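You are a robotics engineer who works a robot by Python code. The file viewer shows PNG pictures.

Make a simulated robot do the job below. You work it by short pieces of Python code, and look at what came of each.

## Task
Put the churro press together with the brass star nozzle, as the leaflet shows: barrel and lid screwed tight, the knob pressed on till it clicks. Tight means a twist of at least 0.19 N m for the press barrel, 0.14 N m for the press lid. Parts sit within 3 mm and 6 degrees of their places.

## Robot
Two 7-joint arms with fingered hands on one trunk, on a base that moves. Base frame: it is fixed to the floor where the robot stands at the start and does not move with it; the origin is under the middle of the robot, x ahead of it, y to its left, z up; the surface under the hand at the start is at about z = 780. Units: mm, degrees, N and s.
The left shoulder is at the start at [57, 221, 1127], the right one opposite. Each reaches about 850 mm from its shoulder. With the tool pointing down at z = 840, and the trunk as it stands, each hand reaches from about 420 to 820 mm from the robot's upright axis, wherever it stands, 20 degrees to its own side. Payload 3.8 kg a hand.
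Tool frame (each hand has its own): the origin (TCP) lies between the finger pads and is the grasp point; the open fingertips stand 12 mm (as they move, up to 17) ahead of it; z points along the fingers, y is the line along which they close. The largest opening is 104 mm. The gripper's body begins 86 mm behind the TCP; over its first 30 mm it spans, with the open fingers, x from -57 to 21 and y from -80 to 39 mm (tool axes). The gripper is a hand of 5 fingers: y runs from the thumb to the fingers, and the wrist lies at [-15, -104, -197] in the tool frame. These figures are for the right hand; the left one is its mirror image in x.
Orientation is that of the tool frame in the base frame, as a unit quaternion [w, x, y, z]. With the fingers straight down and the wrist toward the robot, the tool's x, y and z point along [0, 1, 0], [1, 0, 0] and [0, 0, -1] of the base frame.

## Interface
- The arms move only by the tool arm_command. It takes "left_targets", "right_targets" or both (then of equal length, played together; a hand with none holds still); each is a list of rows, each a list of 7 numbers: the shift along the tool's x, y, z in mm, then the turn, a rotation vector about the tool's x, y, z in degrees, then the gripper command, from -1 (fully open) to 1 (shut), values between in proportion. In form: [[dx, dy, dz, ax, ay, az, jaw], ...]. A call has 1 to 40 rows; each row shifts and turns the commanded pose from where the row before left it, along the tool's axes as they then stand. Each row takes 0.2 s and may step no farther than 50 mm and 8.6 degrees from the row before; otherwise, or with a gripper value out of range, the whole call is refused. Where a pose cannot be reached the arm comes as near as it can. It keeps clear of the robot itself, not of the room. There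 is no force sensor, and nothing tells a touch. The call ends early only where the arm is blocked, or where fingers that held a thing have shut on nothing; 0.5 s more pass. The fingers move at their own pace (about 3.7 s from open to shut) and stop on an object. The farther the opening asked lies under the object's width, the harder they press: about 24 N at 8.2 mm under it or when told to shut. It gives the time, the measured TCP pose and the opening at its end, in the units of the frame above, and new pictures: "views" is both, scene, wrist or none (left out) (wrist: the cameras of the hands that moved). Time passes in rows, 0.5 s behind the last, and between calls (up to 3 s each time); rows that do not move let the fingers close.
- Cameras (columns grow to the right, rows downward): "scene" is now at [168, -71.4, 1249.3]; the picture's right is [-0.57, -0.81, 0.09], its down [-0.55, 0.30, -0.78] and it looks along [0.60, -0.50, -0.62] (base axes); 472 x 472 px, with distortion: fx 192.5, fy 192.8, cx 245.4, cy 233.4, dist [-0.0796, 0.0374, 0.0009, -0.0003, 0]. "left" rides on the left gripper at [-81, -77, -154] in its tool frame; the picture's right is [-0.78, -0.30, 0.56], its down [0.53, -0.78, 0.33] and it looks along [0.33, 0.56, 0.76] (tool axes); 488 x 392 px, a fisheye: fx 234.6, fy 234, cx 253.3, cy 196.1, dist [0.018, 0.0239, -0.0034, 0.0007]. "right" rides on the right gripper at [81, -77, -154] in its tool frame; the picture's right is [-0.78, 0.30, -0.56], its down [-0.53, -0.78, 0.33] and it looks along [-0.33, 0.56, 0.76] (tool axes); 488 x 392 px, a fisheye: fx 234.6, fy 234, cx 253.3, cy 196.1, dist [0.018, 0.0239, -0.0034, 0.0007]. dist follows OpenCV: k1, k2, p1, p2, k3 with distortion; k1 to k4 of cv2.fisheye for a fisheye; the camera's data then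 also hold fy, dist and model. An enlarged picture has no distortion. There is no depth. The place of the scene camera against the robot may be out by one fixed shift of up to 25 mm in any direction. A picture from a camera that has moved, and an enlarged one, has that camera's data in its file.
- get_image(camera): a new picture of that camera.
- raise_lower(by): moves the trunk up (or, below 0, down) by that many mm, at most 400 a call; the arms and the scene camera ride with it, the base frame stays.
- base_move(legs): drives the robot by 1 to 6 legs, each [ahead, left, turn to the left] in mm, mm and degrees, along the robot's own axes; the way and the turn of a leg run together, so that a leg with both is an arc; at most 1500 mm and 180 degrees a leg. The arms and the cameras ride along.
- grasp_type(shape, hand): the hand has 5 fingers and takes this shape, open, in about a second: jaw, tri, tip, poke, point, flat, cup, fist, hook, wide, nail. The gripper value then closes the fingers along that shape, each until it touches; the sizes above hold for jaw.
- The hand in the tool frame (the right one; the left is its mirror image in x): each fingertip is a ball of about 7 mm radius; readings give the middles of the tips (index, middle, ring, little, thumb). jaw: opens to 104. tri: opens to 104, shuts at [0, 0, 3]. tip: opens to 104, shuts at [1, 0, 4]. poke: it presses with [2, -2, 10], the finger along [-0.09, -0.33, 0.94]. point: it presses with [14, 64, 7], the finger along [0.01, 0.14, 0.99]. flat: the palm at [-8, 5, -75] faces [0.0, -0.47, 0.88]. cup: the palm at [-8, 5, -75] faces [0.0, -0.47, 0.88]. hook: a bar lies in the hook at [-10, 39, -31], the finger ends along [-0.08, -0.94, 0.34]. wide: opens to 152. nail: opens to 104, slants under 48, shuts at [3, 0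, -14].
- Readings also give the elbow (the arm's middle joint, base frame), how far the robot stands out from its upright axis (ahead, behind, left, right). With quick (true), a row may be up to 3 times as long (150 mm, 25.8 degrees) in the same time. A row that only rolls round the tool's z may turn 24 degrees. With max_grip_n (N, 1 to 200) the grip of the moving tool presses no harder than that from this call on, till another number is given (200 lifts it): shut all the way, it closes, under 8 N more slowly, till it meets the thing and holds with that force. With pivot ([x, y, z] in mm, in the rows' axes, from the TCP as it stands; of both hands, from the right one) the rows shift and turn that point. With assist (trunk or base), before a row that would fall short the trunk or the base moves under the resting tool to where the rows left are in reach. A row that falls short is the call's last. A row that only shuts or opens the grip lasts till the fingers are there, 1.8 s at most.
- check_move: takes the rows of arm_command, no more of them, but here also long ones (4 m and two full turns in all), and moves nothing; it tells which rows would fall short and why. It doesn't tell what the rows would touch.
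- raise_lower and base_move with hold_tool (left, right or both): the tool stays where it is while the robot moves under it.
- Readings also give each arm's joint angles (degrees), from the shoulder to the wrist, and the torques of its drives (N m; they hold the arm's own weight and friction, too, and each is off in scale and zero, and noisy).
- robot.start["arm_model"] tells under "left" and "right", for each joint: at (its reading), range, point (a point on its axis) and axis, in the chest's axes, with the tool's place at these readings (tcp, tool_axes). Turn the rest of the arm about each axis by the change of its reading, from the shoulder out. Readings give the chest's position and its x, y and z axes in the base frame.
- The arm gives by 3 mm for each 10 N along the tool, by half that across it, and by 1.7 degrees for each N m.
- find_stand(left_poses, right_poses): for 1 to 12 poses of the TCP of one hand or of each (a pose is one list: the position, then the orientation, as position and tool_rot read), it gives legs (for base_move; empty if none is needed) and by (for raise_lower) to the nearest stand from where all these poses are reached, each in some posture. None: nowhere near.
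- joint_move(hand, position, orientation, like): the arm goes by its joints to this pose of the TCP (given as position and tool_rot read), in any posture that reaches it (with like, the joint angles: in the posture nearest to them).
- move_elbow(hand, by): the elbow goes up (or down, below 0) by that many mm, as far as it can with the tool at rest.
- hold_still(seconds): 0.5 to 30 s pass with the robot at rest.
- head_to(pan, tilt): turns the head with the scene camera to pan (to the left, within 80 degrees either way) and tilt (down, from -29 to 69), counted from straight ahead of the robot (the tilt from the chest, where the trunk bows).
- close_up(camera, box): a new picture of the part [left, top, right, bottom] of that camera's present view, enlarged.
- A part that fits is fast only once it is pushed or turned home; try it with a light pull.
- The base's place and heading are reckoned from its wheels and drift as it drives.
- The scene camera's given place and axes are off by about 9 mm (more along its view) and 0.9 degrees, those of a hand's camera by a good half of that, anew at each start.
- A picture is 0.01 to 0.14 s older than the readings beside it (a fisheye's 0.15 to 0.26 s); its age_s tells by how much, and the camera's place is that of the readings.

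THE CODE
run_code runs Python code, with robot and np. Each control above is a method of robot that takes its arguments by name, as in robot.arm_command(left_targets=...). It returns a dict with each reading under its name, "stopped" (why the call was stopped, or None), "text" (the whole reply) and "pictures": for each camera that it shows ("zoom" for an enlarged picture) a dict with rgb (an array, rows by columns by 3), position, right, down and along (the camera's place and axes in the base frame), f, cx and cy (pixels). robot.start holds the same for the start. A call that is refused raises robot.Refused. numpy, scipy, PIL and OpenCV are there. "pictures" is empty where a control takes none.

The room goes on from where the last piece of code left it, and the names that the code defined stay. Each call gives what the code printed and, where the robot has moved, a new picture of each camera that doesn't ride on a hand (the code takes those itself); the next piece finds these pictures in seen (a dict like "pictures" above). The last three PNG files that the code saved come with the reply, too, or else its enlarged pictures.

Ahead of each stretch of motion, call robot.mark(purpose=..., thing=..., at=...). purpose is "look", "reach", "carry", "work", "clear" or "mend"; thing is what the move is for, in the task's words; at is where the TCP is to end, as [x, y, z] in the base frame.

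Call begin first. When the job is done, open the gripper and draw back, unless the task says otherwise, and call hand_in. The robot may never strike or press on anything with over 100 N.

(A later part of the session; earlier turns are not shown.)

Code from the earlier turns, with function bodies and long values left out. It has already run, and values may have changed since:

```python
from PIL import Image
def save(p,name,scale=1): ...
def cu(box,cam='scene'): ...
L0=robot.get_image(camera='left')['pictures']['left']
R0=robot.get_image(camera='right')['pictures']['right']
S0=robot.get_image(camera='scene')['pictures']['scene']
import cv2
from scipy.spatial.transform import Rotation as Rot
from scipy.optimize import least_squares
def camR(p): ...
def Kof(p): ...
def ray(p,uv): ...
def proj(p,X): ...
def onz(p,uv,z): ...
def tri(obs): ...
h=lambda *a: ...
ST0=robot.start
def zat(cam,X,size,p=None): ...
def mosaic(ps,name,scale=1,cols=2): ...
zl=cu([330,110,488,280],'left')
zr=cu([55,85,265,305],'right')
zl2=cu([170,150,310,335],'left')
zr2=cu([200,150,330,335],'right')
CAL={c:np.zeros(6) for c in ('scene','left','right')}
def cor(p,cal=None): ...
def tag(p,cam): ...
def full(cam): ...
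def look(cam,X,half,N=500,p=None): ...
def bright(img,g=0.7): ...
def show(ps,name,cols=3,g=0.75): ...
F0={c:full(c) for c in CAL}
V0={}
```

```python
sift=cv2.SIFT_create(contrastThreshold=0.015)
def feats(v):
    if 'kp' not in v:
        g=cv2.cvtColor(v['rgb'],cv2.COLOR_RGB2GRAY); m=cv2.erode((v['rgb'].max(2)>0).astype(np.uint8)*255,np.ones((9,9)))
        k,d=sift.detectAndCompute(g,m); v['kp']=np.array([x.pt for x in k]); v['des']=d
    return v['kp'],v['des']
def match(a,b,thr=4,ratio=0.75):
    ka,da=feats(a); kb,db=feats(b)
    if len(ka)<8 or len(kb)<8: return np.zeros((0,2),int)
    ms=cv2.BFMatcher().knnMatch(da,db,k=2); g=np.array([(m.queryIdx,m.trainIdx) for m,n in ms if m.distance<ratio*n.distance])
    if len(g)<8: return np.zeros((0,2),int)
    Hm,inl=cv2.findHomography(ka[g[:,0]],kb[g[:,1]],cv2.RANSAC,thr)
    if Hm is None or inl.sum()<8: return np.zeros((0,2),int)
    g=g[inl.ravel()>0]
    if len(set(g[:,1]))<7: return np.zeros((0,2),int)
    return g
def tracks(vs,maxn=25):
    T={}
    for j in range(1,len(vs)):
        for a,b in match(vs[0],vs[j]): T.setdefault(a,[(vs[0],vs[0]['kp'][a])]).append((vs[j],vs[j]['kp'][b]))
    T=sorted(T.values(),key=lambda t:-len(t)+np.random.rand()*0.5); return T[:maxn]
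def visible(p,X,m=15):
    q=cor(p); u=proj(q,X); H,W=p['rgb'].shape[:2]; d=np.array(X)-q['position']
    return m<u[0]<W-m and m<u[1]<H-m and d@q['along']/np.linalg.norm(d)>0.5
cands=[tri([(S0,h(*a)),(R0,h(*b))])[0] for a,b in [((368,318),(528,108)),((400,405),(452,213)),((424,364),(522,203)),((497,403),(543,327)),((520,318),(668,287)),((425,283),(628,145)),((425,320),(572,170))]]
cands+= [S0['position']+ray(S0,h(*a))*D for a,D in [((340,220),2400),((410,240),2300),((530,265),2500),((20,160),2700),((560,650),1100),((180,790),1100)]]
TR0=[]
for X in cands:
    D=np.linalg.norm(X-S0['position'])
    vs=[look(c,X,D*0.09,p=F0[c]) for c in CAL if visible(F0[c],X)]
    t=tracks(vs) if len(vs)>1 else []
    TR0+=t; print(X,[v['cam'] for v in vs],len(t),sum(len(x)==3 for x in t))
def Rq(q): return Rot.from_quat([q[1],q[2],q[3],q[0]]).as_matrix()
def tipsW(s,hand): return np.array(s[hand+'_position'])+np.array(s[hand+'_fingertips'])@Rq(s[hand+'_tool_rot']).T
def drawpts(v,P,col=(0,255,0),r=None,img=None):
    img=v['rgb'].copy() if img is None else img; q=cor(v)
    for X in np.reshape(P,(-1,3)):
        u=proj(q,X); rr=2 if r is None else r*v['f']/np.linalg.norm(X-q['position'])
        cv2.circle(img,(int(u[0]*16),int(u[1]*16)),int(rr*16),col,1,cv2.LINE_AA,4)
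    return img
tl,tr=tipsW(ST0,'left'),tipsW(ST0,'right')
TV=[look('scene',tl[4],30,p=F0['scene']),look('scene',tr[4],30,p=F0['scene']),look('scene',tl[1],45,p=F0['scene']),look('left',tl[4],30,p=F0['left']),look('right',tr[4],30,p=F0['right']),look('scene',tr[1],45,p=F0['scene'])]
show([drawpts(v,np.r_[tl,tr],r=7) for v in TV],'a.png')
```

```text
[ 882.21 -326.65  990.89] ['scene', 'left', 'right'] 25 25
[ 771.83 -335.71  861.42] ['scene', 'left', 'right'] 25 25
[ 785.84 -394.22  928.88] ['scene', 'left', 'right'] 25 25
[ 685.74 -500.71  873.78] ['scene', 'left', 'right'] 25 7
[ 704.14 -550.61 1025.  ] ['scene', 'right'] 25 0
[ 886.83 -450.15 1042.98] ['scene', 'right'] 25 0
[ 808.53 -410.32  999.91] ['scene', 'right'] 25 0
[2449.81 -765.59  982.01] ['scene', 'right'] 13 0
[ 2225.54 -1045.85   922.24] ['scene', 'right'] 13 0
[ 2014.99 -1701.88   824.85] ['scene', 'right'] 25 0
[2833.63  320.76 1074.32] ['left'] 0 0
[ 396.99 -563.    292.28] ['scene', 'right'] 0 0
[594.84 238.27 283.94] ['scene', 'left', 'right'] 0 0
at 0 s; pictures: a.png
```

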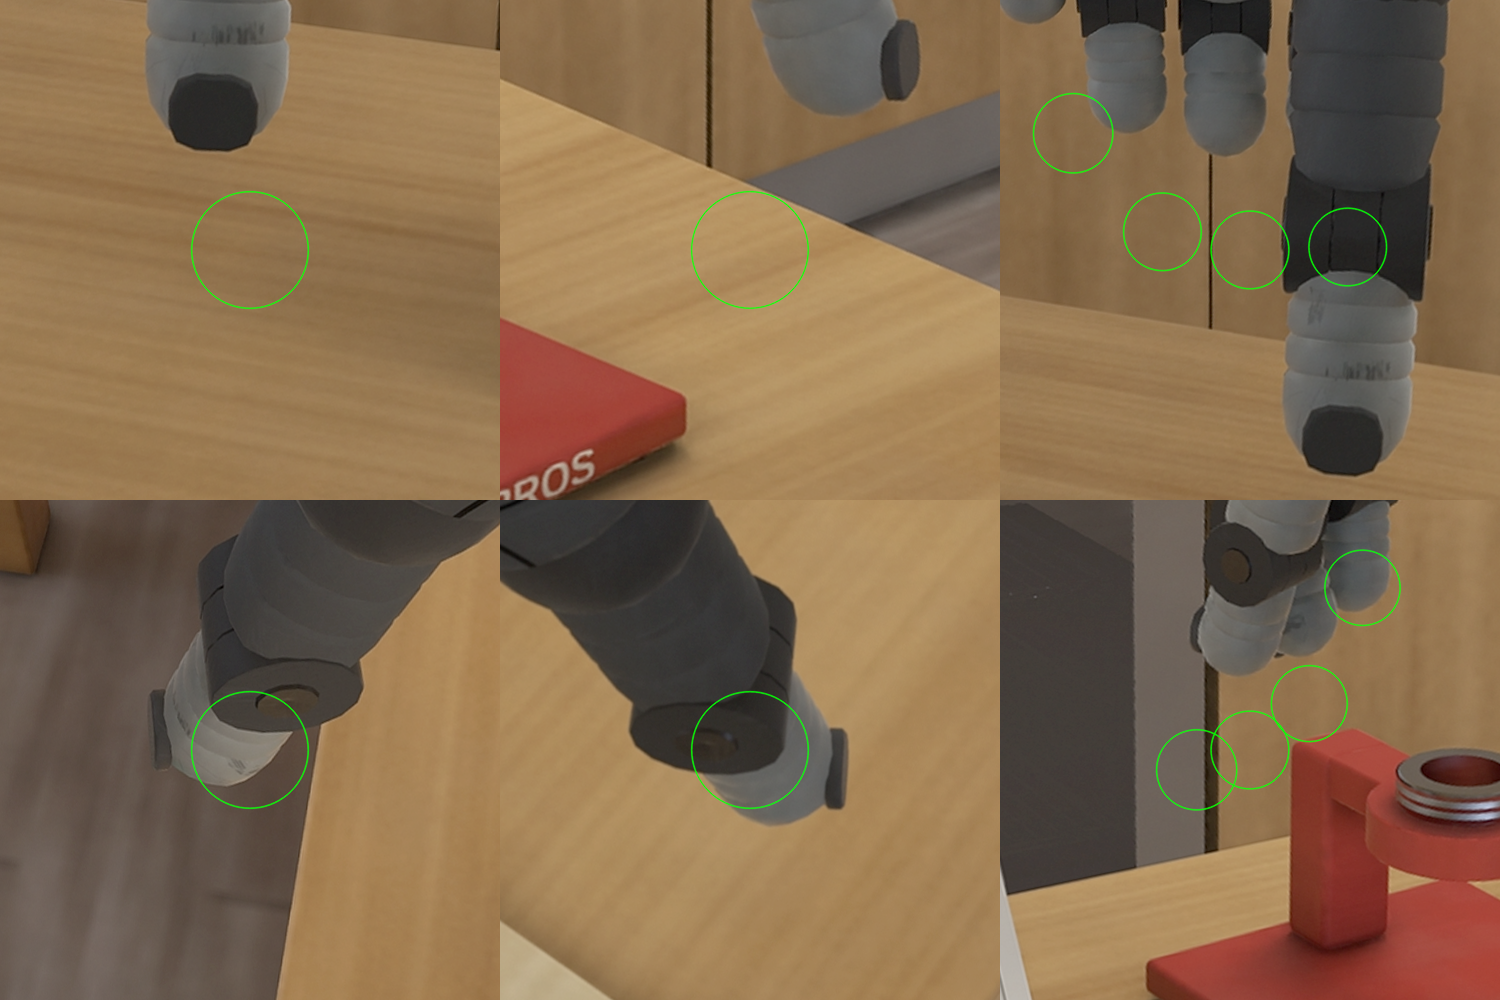

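```python
def camray(v,uv):  # ray in the raw camera frame
    n=np.array([(uv[0]-v['cx'])/v['f'],(uv[1]-v['cy'])/v['f'],1.]); n=v['Rrel']@n; return n/np.linalg.norm(n)
MAN0={'brass':[(251,178),(221,260),(255,262)],'barrel':[(237,174),(218,239),(267,268)],'rod':[(266,124),(205,247),(283,255)],'lid':[(271.5,173),(218.5,249),(277.5,238.5)],'steel':[(240.5,175),(229.5,236.5),(255,268)]}
TRM=[[(v,uv) for v,uv in zip(V0[n],MAN0[n])] for n in MAN0]
KN0=[(TV[0],(217,83),tl[4]),(TV[1],(338,52),tr[4]),(TV[2],(225,115),tl[1]),(TV[2],(125,93),tl[2]),(TV[5],(241,137),tr[0]),(TV[3],(222,228),tl[4]),(TV[4],(275,263),tr[4])]
def BA0(TR,KN,sig=0.0004):
    cams=list(CAL); ob=[(i,cams.index(v['cam']),v['R0'],v['p0'],camray(v,uv)) for i,t in enumerate(TR) for v,uv in t]
    I=np.array([o[0] for o in ob]);C=np.array([o[1] for o in ob]);R0s=np.array([o[2] for o in ob]);P0=np.array([o[3] for o in ob]);N=np.array([o[4] for o in ob])
    pr=np.array([[15]*3+[0.012]*3,[3]*3+[0.006]*3,[3]*3+[0.006]*3])
    def f(x,ret=False):
        c=x.reshape(3,6)*pr; dR=Rot.from_rotvec(c[:,3:]).as_matrix()
        d=np.einsum('nij,njk,nk->ni',R0s,dR[C],N); o=P0+np.einsum('nij,nj->ni',R0s,c[C,:3])
        M=np.eye(3)-d[:,:,None]*d[:,None,:]; A=np.zeros((len(TR),3,3)); b=np.zeros((len(TR),3))
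        np.add.at(A,I,M); np.add.at(b,I,np.einsum('nij,nj->ni',M,o)); X=np.linalg.solve(A,b[...,None])[...,0]
        e=X[I]-o; r=np.einsum('nij,nj->ni',M,e)/np.linalg.norm(e,axis=1)[:,None]/sig
        n=np.linalg.norm(r,axis=1); rr=r*np.sqrt(np.log1p(n**2)/(n**2+1e-12))[:,None]
        cal=dict(zip(cams,c)); k=[]
        for v,uv,Xk in KN:
            q=cor(v,cal); dd=ray(q,uv); ee=Xk-q['position']; k.append((ee-dd*(dd@ee))/1.5)
        if ret: return cal,X,n,np.array(k)*1.5
        return np.r_[rr.ravel(),np.ravel(k),x]
    s=least_squares(f,np.zeros(18)); return f(s.x,True)
cal,X,n,k=BA0(TR0+TRM*4,KN0)
for c in cal: print(c,cal[c][:3],np.degrees(cal[c][3:]))
print(np.percentile(n,[50,90]),n[-15:]); print(k); print(dict(zip(MAN0,X[-5:])))
CAL.update(cal)
s=cor(F0['scene'])
V0['stand']=[look('scene',onz(s,h(610,395),820),130,p=F0['scene'],N=1000)]
Image.fromarray(bright(V0['stand'][0]['rgb'])).save('a.png')
for nme,Xx,hf in [('ring',(395,-402,825),40),('piston',(540,-355,810),45),('barrelb',(566,-232,815),55)]:
    V0[nme]=[look(c,Xx,hf,p=F0[c]) for c in ('scene','right')]
V0['knob']=[look('right',onz(cor(F0['right']),h(340,248),820),45,p=F0['right'])]
show(V0['ring']+V0['piston']+V0['barrelb'],'b.png'); show(V0['knob'],'c.png',1)
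```

```text
scene [-7.17 14.26 29.06] [ 0.06  0.15 -0.2 ]
left [ 2.47 -4.13 -3.03] [0.15 0.02 0.14]
right [ 2.31 -3.95 -1.5 ] [0.08 0.09 0.26]
[0.32 1.  ] [0.38 0.48 0.2  0.42 0.57 0.53 0.41 0.83 0.53 0.76 0.59 0.97 0.21 0.42 0.45]
[[ 0.41 -0.15  0.87]
 [-0.4   0.02 -0.45]
 [ 0.08  0.13  0.23]
 [-0.04 -1.06 -0.17]
 [ 0.18 -0.04  0.42]
 [ 1.06  0.21  0.22]
 [-0.21 -0.24  0.1 ]]
{'brass': array([ 471.68, -247.56,  837.35]), 'barrel': array([ 574.29, -233.45,  928.3 ]), 'rod': array([ 544.58, -357.68,  960.59]), 'lid': array([ 500.66, -429.18,  829.07]), 'steel': array([ 504.31, -169.51,  837.62])}
at 0 s; pictures: a.png, b.png, c.png
```

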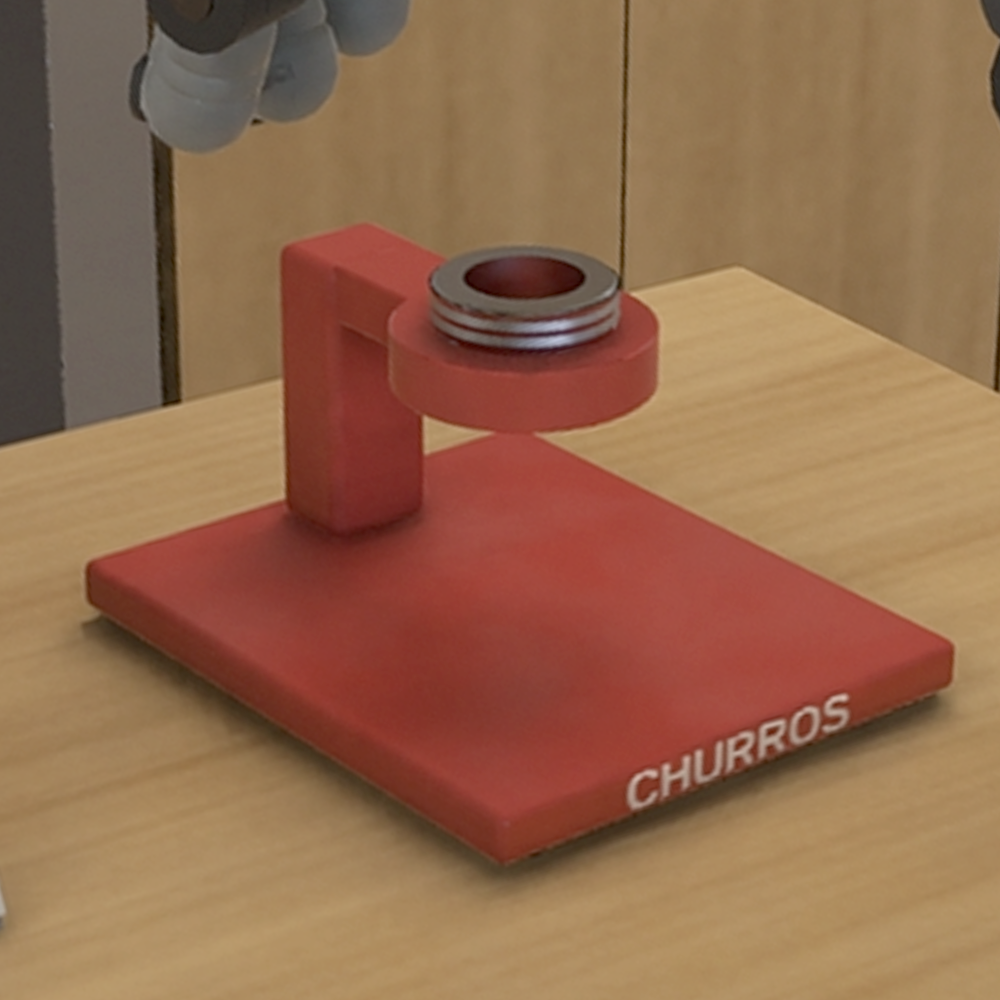

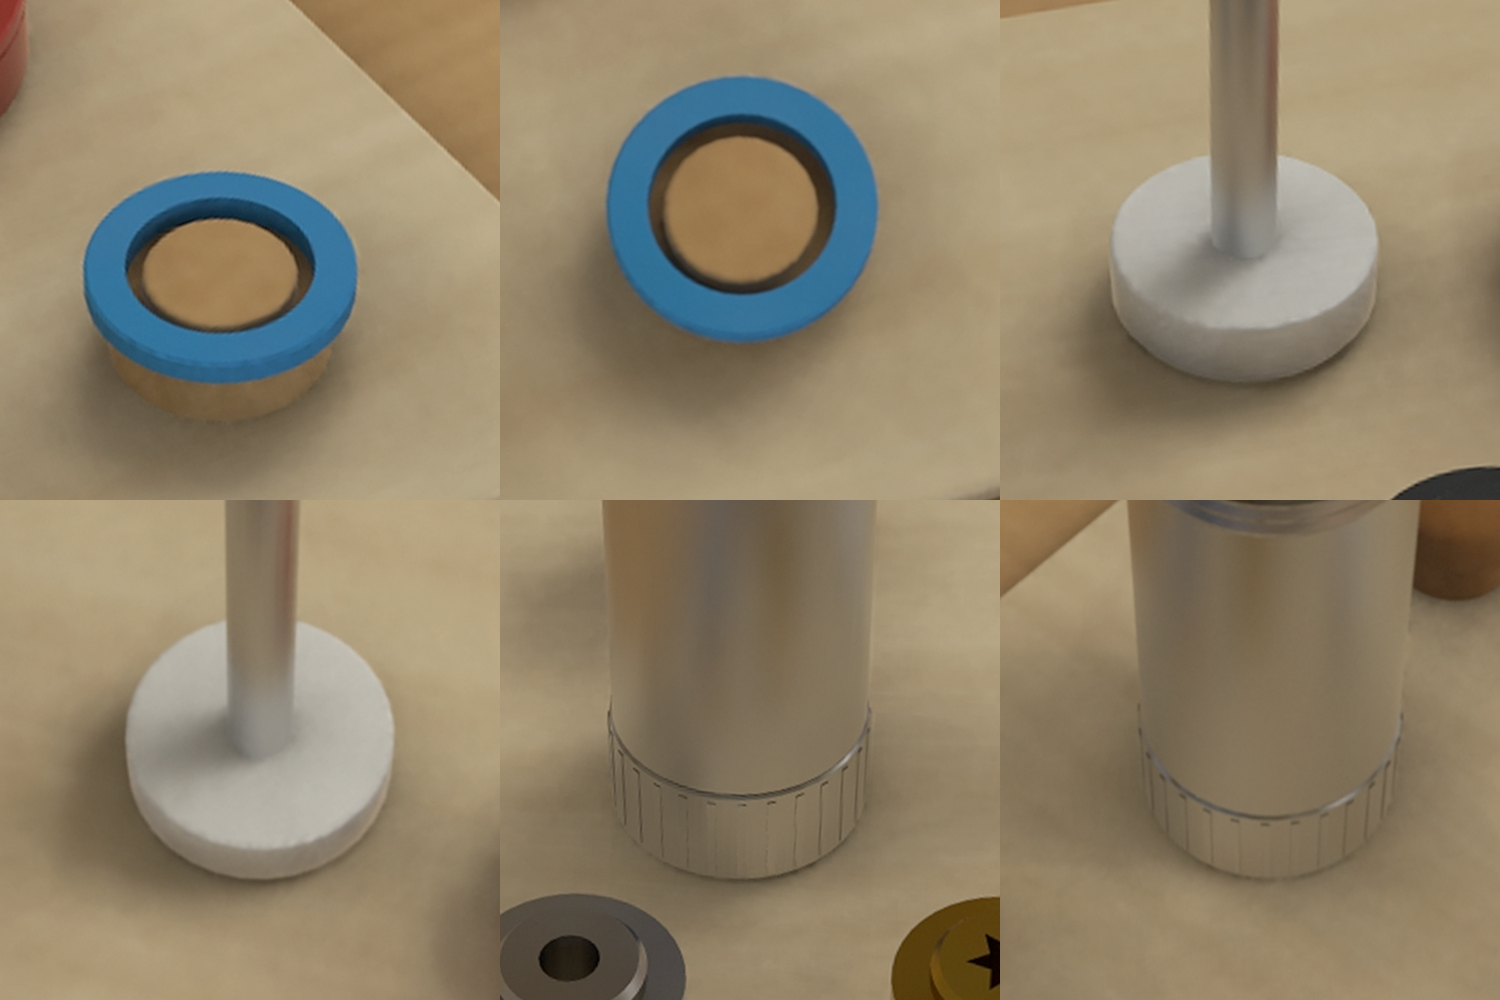

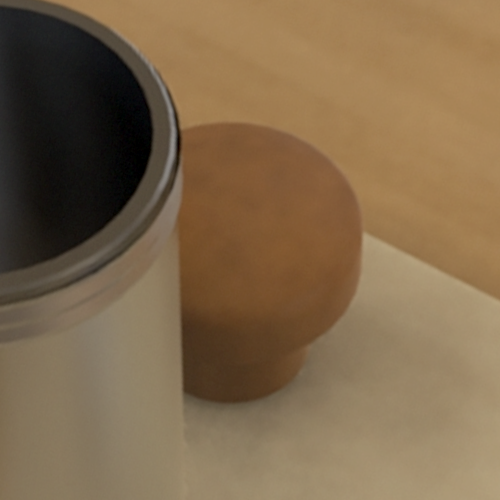

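```python
def T(obs): return tri([(cor(v),uv) for v,uv in obs])
def dia(v,u1,u2,X):
    q=cor(v); return abs(u2-u1)/v['f']*((np.array(X)-q['position'])@q['along'])
def zof(v,uv,xy,r=0):
    """height at which the ray passes the near side (r>0) of a vertical cylinder at xy"""
    q=cor(v); d=ray(q,uv); o=q['position']; e=np.array(xy[:2])-o[:2]; L=np.linalg.norm(e)
    t=(L-r)/(d[:2]@e/L); return o[2]+t*d[2]
P=dict(zip(MAN0,X[-5:]))
v=V0['brass'][0]; B=P['brass']
print('brass flange d',dia(v,120,382,B-[0,0,7]),'boss d',dia(v,163,339,B),'flange top',zof(v,(251,303),B,22.3),'bot',zof(v,(251,332),B,22.3),'holder d',dia(v,145,355,B-[0,0,35]),'board',zof(v,(250,422),B,19))
v=V0['barrel'][0]; B=P['barrel']
print('barrel od',dia(v,100,373,B),'id',dia(v,119,356,B),'body',dia(v,109,363,B-[0,0,50]))
v=V0['barrelb'][0]; print('collar d',dia(v,108,372,B-[0,0,110]),'top',zof(v,(240,297),B,29.5),'bot',zof(v,(240,380),B,29.5))
v=V0['lid'][0]; B=P['lid']
print('lid hole',dia(v,239,305,B),'grip',dia(v,179,365,B),'od',dia(v,119,424,B-[0,0,20]),'shoulder',zof(v,(271,296),B,20),zof(v,(271,341),B,33),'bot',zof(v,(271,398),B,33))
v=V0['rod'][0]; B=P['rod']; print('rod d',dia(v,228,304,B),'flat',dia(v,238,294,B))
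v=V0['piston'][0]; print('piston d',dia(v,112,379,B-[0,0,155]),'top',zof(v,(245,330),B,24),'bot',zof(v,(245,382),B,23))
P['ring'],e=T([(V0['ring'][0],(220.5,264.5)),(V0['ring'][1],(242.5,203.5))]); B=P['ring']; v=V0['ring'][0]
print('ring',B,e,dia(v,84,357,B),dia(v,126,315,B),zof(v,(220,364),B,22),zof(v,(220,383),B,22),zof(v,(220,420),B,18))
ZT=781.
s=cor(F0['scene'])
for n_,uv in dict(tabFR=(846,561),tabBR=(642,376),tabBL=(90,379),tabF=(0,703),leafL=(344,432),leafR=(546,426)).items(): P[n_]=onz(s,h(*uv),ZT); print(n_,P[n_])
print('leaf top',T([(F0['scene'],h(546,280)),(F0['right'],h(747,283))]),T([(F0['scene'],h(334,269)),(F0['right'],h(552,42))]))
v=cor(V0['stand'][0])
cs=np.array([onz(v,uv,ZT+3) for uv in [(87,598),(505,866),(953,684)]]); print(cs,np.linalg.norm(np.diff(cs,axis=0),axis=1))
mid=(cs[1]+cs[2])/2; ax=(cs[0]-cs[1]); ax/=np.linalg.norm(ax); nn=np.cross(ax,[0,0,1]); d=ray(v,(524,276)); t=((mid-v['position'])@nn)/(d@nn); P['neck']=v['position']+t*d; B=P['neck']
print('neck',B,dia(v,428,622,B),dia(v,463,586,B),'ring d',dia(v,388,660,B),zof(v,(524,350),B,22),zof(v,(524,431),B,32),'axis',ax,(B-mid)@ax)
P['knob']=onz(cor(V0['knob'][0]),(228,338),790); print('knob',P['knob'])
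```

```text
brass flange d 44.88004329176269 boss d 29.834501126802746 flange top 831.243917959299 bot 823.4947816734716 holder d 37.47083172126553 board 793.8087576364032
barrel od 58.10978973689383 id 50.4469603210397 body 57.18579373814302
collar d 58.43973990678193 top 821.6477927346423 bot 795.7651132319986
lid hole 14.147893341204593 grip 39.871335779758404 od 66.77121802690611 shoulder 811.7206236687102 810.679586457643 bot 794.1182208011933
rod d 11.812696156285417 flat 8.70409190463136
piston d 48.59909018697826 top 807.7845961188837 bot 794.0129525823451
ring [ 405.15 -408.84  810.05] [0.0, 0.0] 45.14231731440586 31.252373525357903 809.6288280651959 805.1002830634193 791.6614639593364
tabFR [ 128.19 -811.1   781.  ]
tabBR [  750.08 -1076.9    781.  ]
tabBL [1285.45  176.44  781.  ]
tabF [540.29 183.2  781.  ]
leafL [ 838.58 -236.28  781.  ]
leafR [ 670.48 -621.35  781.  ]
leaf top (array([ 803.7 , -673.8 , 1049.41]), [1.5, 1.5]) (array([ 975.59, -296.78, 1044.76]), [1.6, 1.6])
[[ 762.72 -762.84  784.  ]
 [ 591.32 -704.83  784.  ]
 [ 545.83 -844.7   784.  ]] [180.95 147.09]
neck [ 649.06 -802.01  887.52] 48.311180576472985 30.63028459229988 ring d 67.73526348866315 876.596407228139 859.3184651867002 axis [ 0.95 -0.32  0.  ] 84.97081266223265
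knob [ 653.11 -253.28  790.  ]
at 0 s; pictures: none, as the robot has not moved
```

```python
Rdown=np.array([[0,1,0],[1,0,0],[0,0,-1.]]).T
def Rz(a): return Rot.from_euler('z',a,degrees=True).as_matrix()
def Rd(yaw): return Rz(yaw)@Rdown
def qR(R): q=Rot.from_matrix(R).as_quat(); return [float(q[3]),float(q[0]),float(q[1]),float(q[2])]
def pose(p,R): return [float(x) for x in p]+qR(R)
U=np.array([0.924,-0.383,0]); Vv=np.array([0.383,0.924,0])
nk=P['neck']
def fs(**k):
    try:
        r=robot.find_stand(**k); print(r['text'])
    except Exception as e: print('ERR',e)
at=lambda p,z:[p[0],p[1],z]
fs(right_poses=[pose(at(nk,895),Rd(-22))])
fs(right_poses=[pose(at(nk,z),Rd(y)) for z,y in [(895,-22),(1000,20),(1000,-70),(1100,-22),(1190,-22)]])
fs(right_poses=[pose(at(nk,z),Rd(y)) for z,y in [(895,-22),(1000,20),(1000,-70),(1190,-22)]]+[pose(P[n],Rd(20)) for n in ('brass','ring','barrel','lid','knob')])
fs(left_poses=[pose(at(nk,z),Rd(y)) for z,y in [(895,-60),(1000,-20),(1000,-100),(1190,-60)]]+[pose(P[n],Rd(-20)) for n in ('brass','ring','barrel','lid','knob')])
cur=np.array(ST0['right_position'])
for tgt in [(780,-221,900),(830,-221,900),(880,-221,900),(950,-221,900),(830,-221,1020),(880,-221,1020),(830,-221,1190)]:
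    d=Rdown.T@(np.array(tgt)-cur); print(tgt,robot.check_move(right_targets=[list(map(float,d))+[0,0,0,-1]])['text'])
print('wheel',T([(F0['left'],h(862,642)),(F0['scene'],h(500,850))]), T([(F0['left'],h(862,642)),(F0['right'],h(155,585))]))
for z in (50,100,200): print(z,onz(cor(F0['left']),h(840,650),z),onz(cor(F0['left']),h(915,720),z),onz(cor(F0['left']),h(690,705),z),onz(cor(F0['scene']),h(490,855),z))
```

```text
legs: [[0.0, -375.0, 0.0]]
by: -100.0
legs: [[0.0, -375.0, 0.0], [0.0, 0.0, 15.0]]
by: 0.0
legs: [[0.0, -375.0, 0.0], [0.0, 0.0, 60.0]]
by: 100.0
legs: [[-75.0, -450.0, 0.0], [0.0, 0.0, -90.0]]
by: 0.0
(780, -221, 900) every row is in reach
right fingertips at the last pose, as now bent (base frame): [[837.0, -214.0, 898.0], [838.0, -231.0, 897.0], [838.0, -248.0, 901.0], [836.0, -263.0, 920.0], [720.0, -220.0, 899.0]]
(830, -221, 900) right hand would fall short: row 1 (row 1: the arm is stretched; short by 53.0 mm and 0.0 degrees; the last pose is in reach with the trunk moved by -150.0 mm; with assist the robot looks for a place from which the rows are in reach)
right fingertips at the last pose, as now bent (base frame): [[887.0, -214.0, 898.0], [888.0, -231.0, 897.0], [888.0, -248.0, 901.0], [886.0, -263.0, 920.0], [770.0, -220.0, 899.0]]
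(880, -221, 900) right hand would fall short: row 1 (row 1: the arm is stretched; short by 110.0 mm and 0.0 degrees; no clear posture reaches the last pose from here; it does with the base 100.0 mm ahead and 0.0 to the left and the trunk moved by -150.0; with assist the robot looks for a place from which the rows are in reach)
right fingertips at the last pose, as now bent (base frame): [[937.0, -214.0, 898.0], [938.0, -231.0, 897.0], [938.0, -248.0, 901.0], [936.0, -263.0, 920.0], [820.0, -220.0, 899.0]]
(950, -221, 900) right hand would fall short: row 1 (row 1: the arm is stretched; short by 187.0 mm and 0.0 degrees; no clear posture reaches the last pose from here; it does with the base 200.0 mm ahead and 0.0 to the left and the trunk moved by -150.0; with assist the robot looks for a place from which the rows are in reach)
right fingertips at the last pose, as now bent (base frame): [[1007.0, -214.0, 898.0], [1008.0, -231.0, 897.0], [1008.0, -248.0, 901.0], [1006.0, -263.0, 920.0], [890.0, -220.0, 899.0]]
(830, -221, 1020) right hand would fall short: row 1 (row 1: the arm is stretched; short by 60.0 mm and 0.0 degrees; no clear posture reaches the last pose from here; it does with the base 100.0 mm ahead and 0.0 to the left; with assist the robot looks for a place from which the rows are in reach)
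right fingertips at the last pose, as now bent (base frame): [[887.0, -214.0, 1018.0], [888.0, -231.0, 1017.0], [888.0, -248.0, 1021.0], [886.0, -263.0, 1040.0], [770.0, -221.0, 1019.0]]
(880, -221, 1020) right hand would fall short: row 1 (row 1: the arm is stretched; short by 115.0 mm and 0.0 degrees; no clear posture reaches the last pose from here; it does with the base 200.0 mm ahead and 0.0 to the left; with assist the robot looks for a place from which the rows are in reach)
right fingertips at the last pose, as now bent (base frame): [[937.0, -214.0, 1018.0], [938.0, -231.0, 1017.0], [938.0, -248.0, 1021.0], [936.0, -263.0, 1040.0], [820.0, -220.0, 1019.0]]
(830, -221, 1190) right hand would fall short: row 1 (row 1: the arm is stretched; short by 107.0 mm and 0.0 degrees; no clear posture reaches the last pose from here; it does with the base 200.0 mm ahead and 0.0 to the left; with assist the robot looks for a place from which the rows are in reach)
right fingertips at the last pose, as now bent (base frame): [[887.0, -215.0, 1188.0], [888.0, -232.0, 1187.0], [888.0, -249.0, 1191.0], [886.0, -264.0, 1210.0], [770.0, -221.0, 1189.0]]
wheel (array([ 195.8 , -234.34,  166.78]), [1.1, 1.1]) (array([ 207.22, -230.33,  224.36]), [0.6, 0.6])
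50 [ 181.1  -186.13   50.  ] [ -53.28 -275.38   50.  ] [206.43 192.47  50.  ] [ 203.29 -230.25   50.  ]
100 [ 190.65 -185.95  100.  ] [ -34.03 -271.51  100.  ] [214.93 176.98 100.  ] [ 202.37 -223.65  100.  ]
200 [ 209.75 -185.59  200.  ] [   4.47 -263.76  200.  ] [231.93 146.   200.  ] [ 200.53 -210.44  200.  ]
at 0 s; pictures: scene
```

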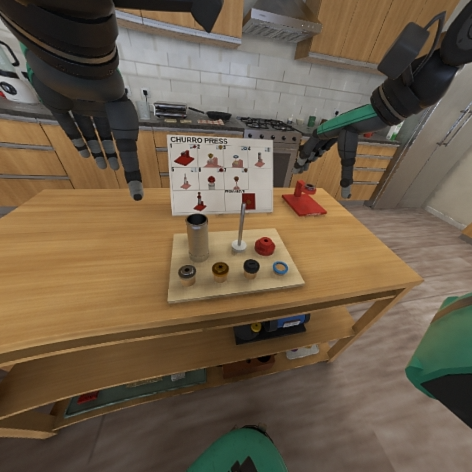

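```python
a=cu([200,280,440,400]); b=cu([0,300,240,472]); 
c=cu([300,280,470,392],'left'); d_=cu([0,200,150,392],'right')
mosaic([bright(x['rgb']) for x in (a,b,c,d_)],'a.png',1.4)
ZA=tag(a,'scene')
def rows_between(p0,R0,p1,R1,jaw):
    return [float(x) for x in np.r_[R0.T@(np.array(p1)-p0),Rot.from_matrix(R0.T@R1).as_rotvec(degrees=True),jaw]]
def trial(u,v,hd,seq,hand='right'):
    o=u*U+v*Vv; Rb=Rz(hd).T
    p=np.array(ST0[hand+'_position']); R=Rq(ST0[hand+'_tool_rot']); rows=[]
    for X,Rr in seq:
        p1=Rb@(np.array(X)-o); R1=Rb@Rr; rows.append(rows_between(p,R,p1,R1,0)); p,R=p1,R1
    return robot.check_move(**{hand+'_targets':rows})['text'].split('\n')[0][:330]
HD=-22.5
for n_ in ('ring','brass','lid','knob'):
    for y in (0,30,60):
        print(n_,y,trial(185,-265,HD,[(at(P[n_],1000),Rd(HD+y)),(at(P[n_],810),Rd(HD+y))]))
for z in (895,1000,1080,1180):
    print(z,'+',trial(185,-265,HD,[(at(nk,z),Rd(HD+y)) for y in (0,20,40,60,80)]))
    print(z,'-',trial(185,-265,HD,[(at(nk,z),Rd(HD-y)) for y in (0,20,40,60,80)]))
```

```text
ring 0 right hand would fall short: row 1, 2 (row 1: joint 4 at its end (1 is at the shoulder); short by 309.0 mm and 0.0 degrees; another posture of the arm reaches the last pose; with assist the robot looks for a place from which the rows are in reach)
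ring 30 right hand would fall short: row 1, 2 (row 1: joint 4 at its end (1 is at the shoulder); short by 285.0 mm and 19.0 degrees; another posture of the arm reaches the last pose; with assist the robot looks for a place from which the rows are in reach)
ring 60 every row is in reach
brass 0 right hand would fall short: row 1, 2 (row 1: joint 4 at its end (1 is at the shoulder); short by 459.0 mm and 0.0 degrees; another posture of the arm reaches the last pose; with assist the robot looks for a place from which the rows are in reach)
brass 30 right hand would fall short: row 1, 2 (row 1: joint 4 at its end (1 is at the shoulder); short by 435.0 mm and 20.0 degrees; another posture of the arm reaches the last pose; with assist the robot looks for a place from which the rows are in reach)
brass 60 right hand would fall short: row 1, 2 (row 1: the arm would meet the other arm; short by 121.0 mm and 11.0 degrees; another posture of the arm reaches the last pose; with assist the robot looks for a place from which the rows are in reach)
lid 0 right hand would fall short: row 1 (row 1: the arm would meet the other arm; short by 54.0 mm and 0.0 degrees; another posture of the arm reaches the last pose; with assist the robot looks for a place from which the rows are in reach)
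lid 30 right hand would fall short: row 1, 2 (row 1: joint 2 at its end (1 is at the shoulder); short by 35.0 mm and 2.0 degrees; another posture of the arm reaches the last pose; with assist the robot looks for a place from which the rows are in reach)
lid 60 right hand would fall short: row 1, 2 (row 1: the arm would meet the other arm; short by 98.0 mm and 12.0 degrees; another posture of the arm reaches the last pose; with assist the robot looks for a place from which the rows are in reach)
knob 0 right hand would fall short: row 1, 2 (row 1: the arm would meet the other arm; short by 388.0 mm and 0.0 degrees; no clear posture reaches the last pose from here; it does with the base 71.0 mm ahead and 71.0 to the left; it does with the tool turned by [15.0, 0.0, 0.0] degrees about the base axes; with assist the robot looks f
knob 30 right hand would fall short: row 1, 2 (row 1: the arm would meet the other arm; short by 378.0 mm and 16.0 degrees; another posture of the arm reaches the last pose; with assist the robot looks for a place from which the rows are in reach)
knob 60 right hand would fall short: row 1, 2 (row 1: the arm would meet the other arm; short by 367.0 mm and 31.0 degrees; another posture of the arm reaches the last pose; with assist the robot looks for a place from which the rows are in reach)
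895 + right hand would fall short: row 4, 5 (row 4: the arm is stretched; short by 1.0 mm and 5.0 degrees; the last pose is in reach with the trunk moved by -150.0 mm; with assist the robot looks for a place from which the rows are in reach)
895 - right hand would fall short: row 5 (row 5: the arm is stretched; short by 3.0 mm and 8.0 degrees; the last pose is in reach with the trunk moved by -50.0 mm; with assist the robot looks for a place from which the rows are in reach)
1000 + right hand would fall short: row 4, 5 (row 4: the arm is stretched; short by 2.0 mm and 7.0 degrees; no clear posture reaches the last pose from here; it does with the base 100.0 mm ahead and 0.0 to the left; it does with the tool turned by [-5.0, -30.0, 0.0] degrees about the base axes; with assist the robot looks for a place f
1000 - right hand would fall short: row 5 (row 5: the arm is stretched; short by 1.0 mm and 10.0 degrees; no clear posture reaches the last pose from here; it does with the base 100.0 mm ahead and 0.0 to the left; it does with the tool turned by [25.0, -17.0, 0.0] degrees about the base axes; with assist the robot looks for a place fro
1080 + right hand would fall short: row 4, 5 (row 4: the arm is stretched; short by 1.0 mm and 16.0 degrees; no clear posture reaches the last pose from here; it does with the base 200.0 mm ahead and 0.0 to the left; with assist the robot looks for a place from which the rows are in reach)
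1080 - right hand would fall short: row 5 (row 5: the arm is stretched; short by 1.0 mm and 19.0 degrees; no clear posture reaches the last pose from here; it does with the base 100.0 mm ahead and 0.0 to the left; it does with the tool turned by [5.0, -30.0, 0.0] degrees about the base axes; with assist the robot looks for a place from
1180 + right hand would fall short: row 2, 3, 4, 5 (row 2: the arm is stretched; short by 1.0 mm and 3.0 degrees; no clear posture reaches the last pose from here; it does with the base 200.0 mm ahead and 0.0 to the left; with assist the robot looks for a place from which the rows are in reach)
1180 - right hand would fall short: row 3, 4, 5 (row 3: the arm is stretched; short by 2.0 mm and 6.0 degrees; no clear posture reaches the last pose from here; it does with the base 200.0 mm ahead and 0.0 to the left; with assist the robot looks for a place from which the rows are in reach)
at 0 s; pictures: scene, a.png
```

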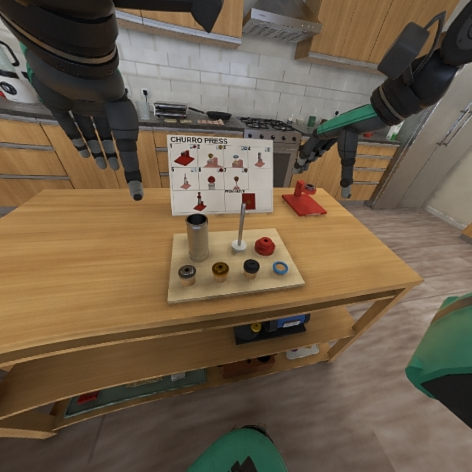

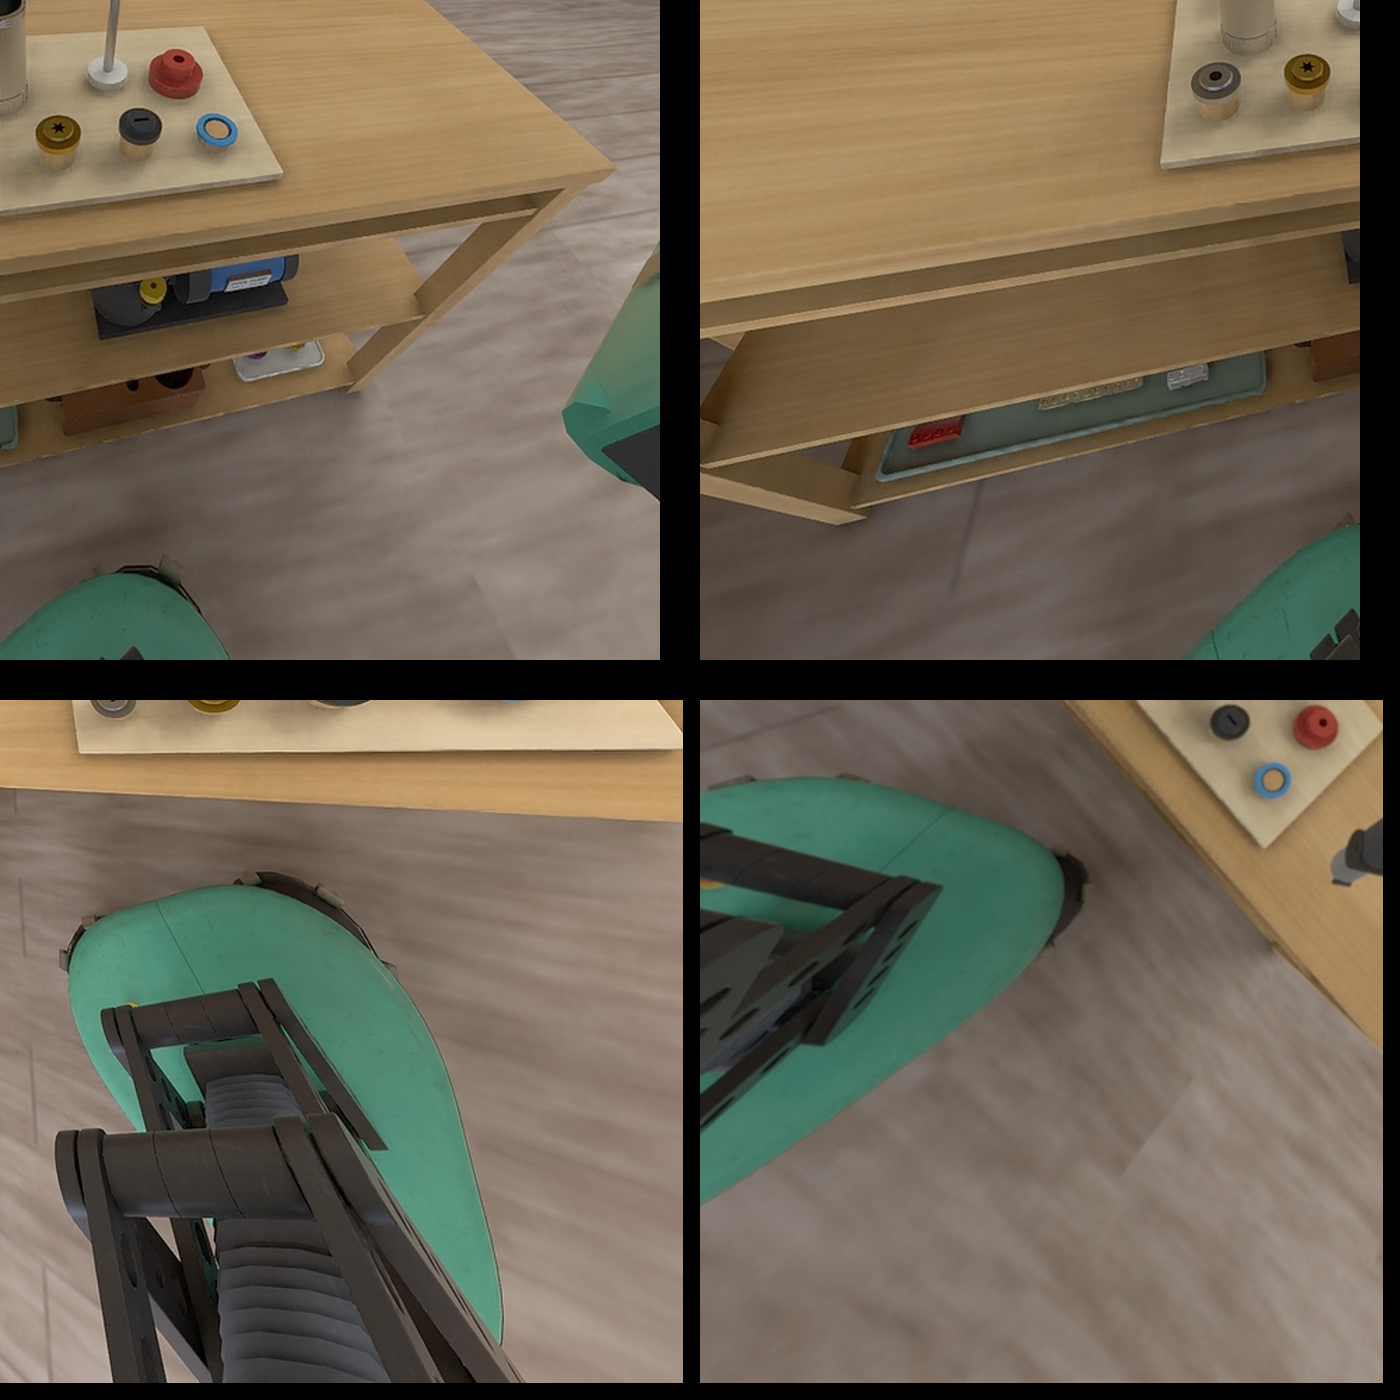

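```python
uv_=lambda X:np.array([X@U,X@Vv,X[2]])
za=cor(ZA); zb=cor(tag(b,'scene')); zc=cor(tag(c,'left')); zd=cor(tag(d_,'right'))
k_=1/1.4
print('leg foot R',uv_(onz(za,(357*k_,391*k_),0)),'L',uv_(onz(zb,(142*k_,524*k_),0)),uv_(onz(zb,(166*k_,518*k_),0)))
print('edge',uv_(onz(za,(614*k_,169*k_),783)),uv_(onz(zc,(0,87*k_),783)),uv_(onz(zc,(682*k_,121*k_),783)))
print('low pivot',tri([(zc,(272*k_,281*k_)),(zd,(241*k_,186*k_))]))
for pt in [(333,415),(57,435)]:
    for z in (650,750,850): print(pt,z,onz(zc,np.array(pt)*k_,z))
for z in (60,100,150): print('wheel',onz(zc,(255*k_,172*k_),z),onz(zc,(325*k_,187*k_),z),onz(zc,(88*k_,216*k_),z),onz(zd,(388*k_,175*k_),z),onz(zd,(365*k_,148*k_),z))
AM=ST0['arm_model']
def fk(hand,q,allp=False):
    m=AM[hand]; R=np.eye(3); t=np.zeros(3); pts=[]; axs=[]
    for i in range(7):
        a=np.array(m['axis'][i]); a/=np.linalg.norm(a); p=np.array(m['point'][i])
        pts.append(R@p+t); axs.append(R@a)
        Ri=Rot.from_rotvec(a*np.radians(q[i]-m['at'][i])).as_matrix()
        t=t+R@(p-Ri@p); R=R@Ri
    out=(R@np.array(m['tcp'])+t, R@np.array(m['tool_axes']).T)
    return out+(np.array(pts),np.array(axs)) if allp else out
def chest(s): return np.array(s['chest position']),np.array(s['chest axes']).T
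def fkW(hand,q,s):
    c,Rc=chest(s); p,R,pts,axs=fk(hand,q,True); return c+Rc@p,Rc@R,c+pts@Rc.T,axs@Rc.T
def ik(hand,p,R,q0,s,w=0.02):
    lim=np.array(AM[hand]['range']); q0=np.clip(q0,lim[:,0]+1.01,lim[:,1]-1.01)
    def f(q):
        pp,RR,_,_=fkW(hand,q,s); return np.r_[pp-p,Rot.from_matrix(RR@R.T).as_rotvec()*200,w*(q-q0)]
    r=least_squares(f,q0,bounds=(lim[:,0]+1,lim[:,1]-1)); return r.x,np.linalg.norm(r.fun[:6])
print(fkW('right',ST0['right_joint angles'],ST0)[2]); print(fkW('left',ST0['left_joint angles'],ST0)[2])
print('zero',fkW('right',np.zeros(7),ST0))
o=185*U-265*Vv; Rb=Rz(HD).T
for n_,z,y in [('brass',827,30),('brass',827,60),('brass',827,90),('ring',807,30),('ring',807,60),('ring',807,90),('barrel',915,45),('knob',820,30),('neck',895,0),('neck',1000,40),('neck',1000,-50)]:
    q,e=ik('right',Rb@(np.array(at(P[n_],z))-o),Rd(y),np.array(ST0['right_joint angles']),ST0)
    print(n_,y,q.round(0),round(e,1),fkW('right',q,ST0)[2][3].round(0))
```

```text
leg foot R [ 436.04 -695.97    0.  ] L [447.74 655.4    0.  ] [447.66 624.87   0.  ]
edge [ 426.88 -696.97  783.  ] [436.24 191.54 783.  ] [ 433.05 -264.56  783.  ]
low pivot (array([ 158.13, -126.07,  446.54]), [1.1, 1.1])
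(333, 415) 650 [ 131.12 -121.78  650.  ]
(333, 415) 750 [ 177.3  -131.65  750.  ]
(333, 415) 850 [ 223.47 -141.51  850.  ]
(57, 435) 650 [129.5  162.52 650.  ]
(57, 435) 750 [175.94 105.89 750.  ]
(57, 435) 850 [222.38  49.26 850.  ]
wheel [ 204.55 -193.18   60.  ] [ 153.08 -287.97   60.  ] [209.81 207.01  60.  ] [ 178.85 -249.34   60.  ] [ 215.56 -169.66   60.  ]
wheel [ 211.47 -192.8   100.  ] [ 161.72 -284.42  100.  ] [216.56 194.03 100.  ] [ 183.07 -251.95  100.  ] [ 218.54 -174.96  100.  ]
wheel [ 220.12 -192.32  150.  ] [ 172.52 -279.99  150.  ] [224.99 177.8  150.  ] [ 188.35 -255.21  150.  ] [ 222.27 -181.59  150.  ]
[[  57.2  -152.1  1126.51]
 [  57.22 -221.2  1126.6 ]
 [  17.16 -291.38 1160.3 ]
 [ -50.38 -465.06 1249.22]
 [  56.44 -468.76 1270.54]
 [ 274.46 -423.47 1283.36]
 [ 307.49 -423.51 1239.35]]
[[  57.2   152.   1126.54]
 [  57.2   221.   1126.55]
 [ 144.63  220.54 1120.2 ]
 [ 349.53  194.68 1121.26]
 [ 380.29  105.71 1176.42]
 [ 383.04  -81.66 1297.24]
 [ 416.13  -81.66 1253.36]]
zero (array([-114.4 , -206.11,  303.29]), array([[-0.  ,  0.69, -0.72],
       [ 1.  ,  0.  , -0.  ],
       [ 0.  , -0.72, -0.69]]), array([[  57.2 , -152.1 , 1126.51],
       [  57.29, -221.2 , 1126.54],
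       [  43.02, -221.23, 1040.16],
       [  38.9 , -221.17,  833.73],
       [  -7.43, -221.17,  735.08],
       [ -43.67, -221.18,  514.99],
       [ -52.69, -221.18,  460.71]]), array([[ 0.  , -1.  , -0.  ],
       [-0.99, -0.  ,  0.16],
       [-0.16, -0.  , -0.99],
       [ 0.  , -1.  , -0.  ],
       [-0.16,  0.  , -0.99],
       [ 0.  , -1.  , -0.  ],
       [-0.16,  0.  , -0.99]]))
brass 30 [ 68.  -4. -87. 102.  25. -88.  70.] 0.0 [ 306. -172.  979.]
brass 60 [ 68.   3. -83. 103.  39. -70.  37.] 0.0 [ 310. -207.  979.]
brass 90 [ 73.   4. -83.  95.  66. -60.  -3.] 0.0 [ 321. -214.  999.]
ring 30 [ 54.  31. -78. 131.  20. -85.  58.] 0.0 [ 247. -345.  940.]
ring 60 [ 56.  37. -74. 129.  41. -67.  25.] 0.0 [ 243. -376.  961.]
ring 90 [ 63.  37. -75. 120.  70. -60. -15.] 0.0 [ 262. -375.  984.]
barrel 45 [ 87. -10. -82.  80.  51. -71.  46.] 0.0 [ 334. -140. 1073.]
knob 30 [ 80. -22. -86.  50.  42. -61.  50.] 0.0 [ 304.  -86. 1043.]
neck 0 [ 85.  33. -69.  62.  56. -62.  29.] 0.0 [ 310. -359. 1071.]
neck 40 [-65. 146.  70.  51. 125. -54. -31.] 12.9 [ 308. -361. 1186.]
neck -50 [-65. 146.  76.  72.  66. -78.  89.] 42.5 [ 308. -361. 1189.]
at 0 s; pictures: none, as the robot has not moved
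```

```python
import pickle
robot.mark(purpose='reach',thing='brass star nozzle',at=[472,-248,828])
goal=188*U-265*Vv; HD=-23.
dd=Rz(HD).T@goal
r=robot.base_move(legs=[[0,0,HD],[float(dd[0]),float(dd[1]),0]]); print(goal,r['text'])
r=robot.head_to(pan=5,tilt=33); ST=r; print(r['text'])
```

```text
[  72.22 -316.86    0.  ] time_s: 9.5
left_position: [476.5, -571.3, 1100.1]
left_tool_rot: [-0.002, 0.837, 0.547, 0.0]
left_finger_gap: 103.6
left_shape: jaw
left_fingertips: [[-6.2, 58.2, 3.2], [11.4, 58.6, 3.7], [27.1, 60.7, 0.8], [42.5, 57.9, -19.1], [-0.4, -58.6, 1.8]]
left_joint angles: [95.2, -0.3, -57.2, 91.2, 44.2, -115.2, 68.1]
left_joint torques: [15.13, -0.68, 7.14, 0.64, -0.58, 0.14, 0.05]
left_elbow: [466.9, -246.5, 1121.9]
right_position: [251.2, -811.6, 1086.5]
right_tool_rot: [-0.001, 0.837, 0.547, 0.0]
right_finger_gap: 103.9
right_shape: jaw
right_fingertips: [[6.1, 57.6, 2.4], [-11.3, 59.3, 4.3], [-28.5, 58.8, 0.2], [-43.0, 57.5, -18.8], [-0.1, -59.4, 2.5]]
right_joint angles: [59.3, 126.6, -33.6, 125.9, 112.9, -57.2, 14.0]
right_joint torques: [2.67, 5.96, 7.32, -3.45, -0.16, 0.7, -0.14]
right_elbow: [-165.2, -694.4, 1249.9]
trunk travel left (down, up): [-207.0, 249.0]
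robot x, y, heading: [73.4, -286.6, -23.6]
stands out: [564.0, 381.0, 363.0, 538.0]
chest position: [85.0, -293.9, 1134.0]
chest axes: [[0.9033, -0.3966, -0.1634], [0.4022, 0.9155, 0.0013], [0.1491, -0.0669, 0.9866]]
head pan, tilt: [-35.6, 30.9]
stopped in leg 2: the robot was blocked; the commanded pose is now the measured one
time_s: 10.9
left_position: [477.5, -570.0, 1100.7]
left_tool_rot: [0.0, 0.837, 0.547, 0.0]
left_finger_gap: 103.6
left_shape: jaw
left_fingertips: [[-6.2, 58.2, 3.2], [11.4, 58.6, 3.7], [27.1, 60.7, 0.8], [42.5, 57.9, -19.1], [-0.4, -58.6, 1.8]]
left_joint angles: [95.2, -0.3, -57.2, 91.2, 44.2, -115.2, 68.1]
left_joint torques: [14.79, -0.48, 7.06, 0.91, -0.58, 0.21, 0.08]
left_elbow: [466.9, -246.5, 1121.9]
right_position: [251.0, -812.0, 1086.7]
right_tool_rot: [0.0, 0.837, 0.547, 0.0]
right_finger_gap: 103.9
right_shape: jaw
right_fingertips: [[6.1, 57.6, 2.4], [-11.3, 59.3, 4.3], [-28.5, 58.8, 0.2], [-43.0, 57.5, -18.8], [-0.1, -59.4, 2.5]]
right_joint angles: [59.3, 126.6, -33.6, 125.9, 112.8, -57.2, 14.0]
right_joint torques: [2.45, 6.4, 7.23, -3.3, -0.22, 0.75, -0.08]
right_elbow: [-161.5, -691.4, 1249.6]
trunk travel left (down, up): [-207.0, 249.0]
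robot x, y, heading: [72.9, -286.7, -23.6]
stands out: [564.0, 381.0, 363.0, 537.0]
chest position: [84.8, -291.5, 1132.8]
chest axes: [[0.9033, -0.3968, -0.1629], [0.4022, 0.9155, 0.0001], [0.1491, -0.0657, 0.9866]]
head pan, tilt: [4.9, 33.0]
at 11 s; pictures: scene
```

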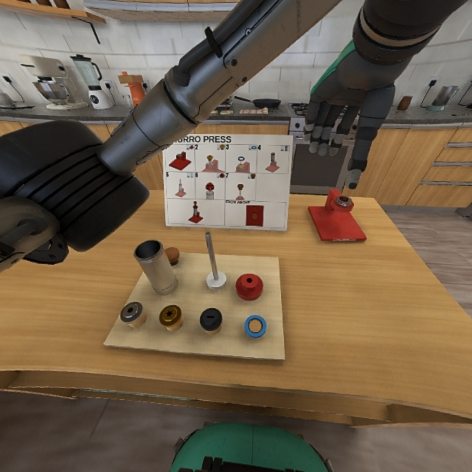

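```python
ST1=ST
CAL0={k:v.copy() for k,v in CAL.items()}
F1={c:full(c) for c in CAL}
# carry the scene offset over as a shift that is fixed to the robot
sh=Rz(-23.6)@F0['scene']['R0']@CAL0['scene'][:3]; CAL['scene']=np.r_[F1['scene']['R0'].T@sh,CAL0['scene'][3:]]
a=cu([130,340,370,472])
mosaic([bright(x['rgb']) for x in (F1['left'],F1['right'],a)],'a.png',1.4)
V1={}
V1['neck']=[look(c,P['neck']-[0,0,10],55,p=F1[c]) for c in CAL]
V1['brass']=[look(c,P['brass'],45,p=F1[c]) for c in ('scene',)]
V1['lid']=[look(c,P['lid'],55,p=F1[c]) for c in ('scene','right')]
show(V1['neck']+V1['brass']+V1['lid'],'b.png')
```

```text
at 11 s; pictures: a.png, b.png
```

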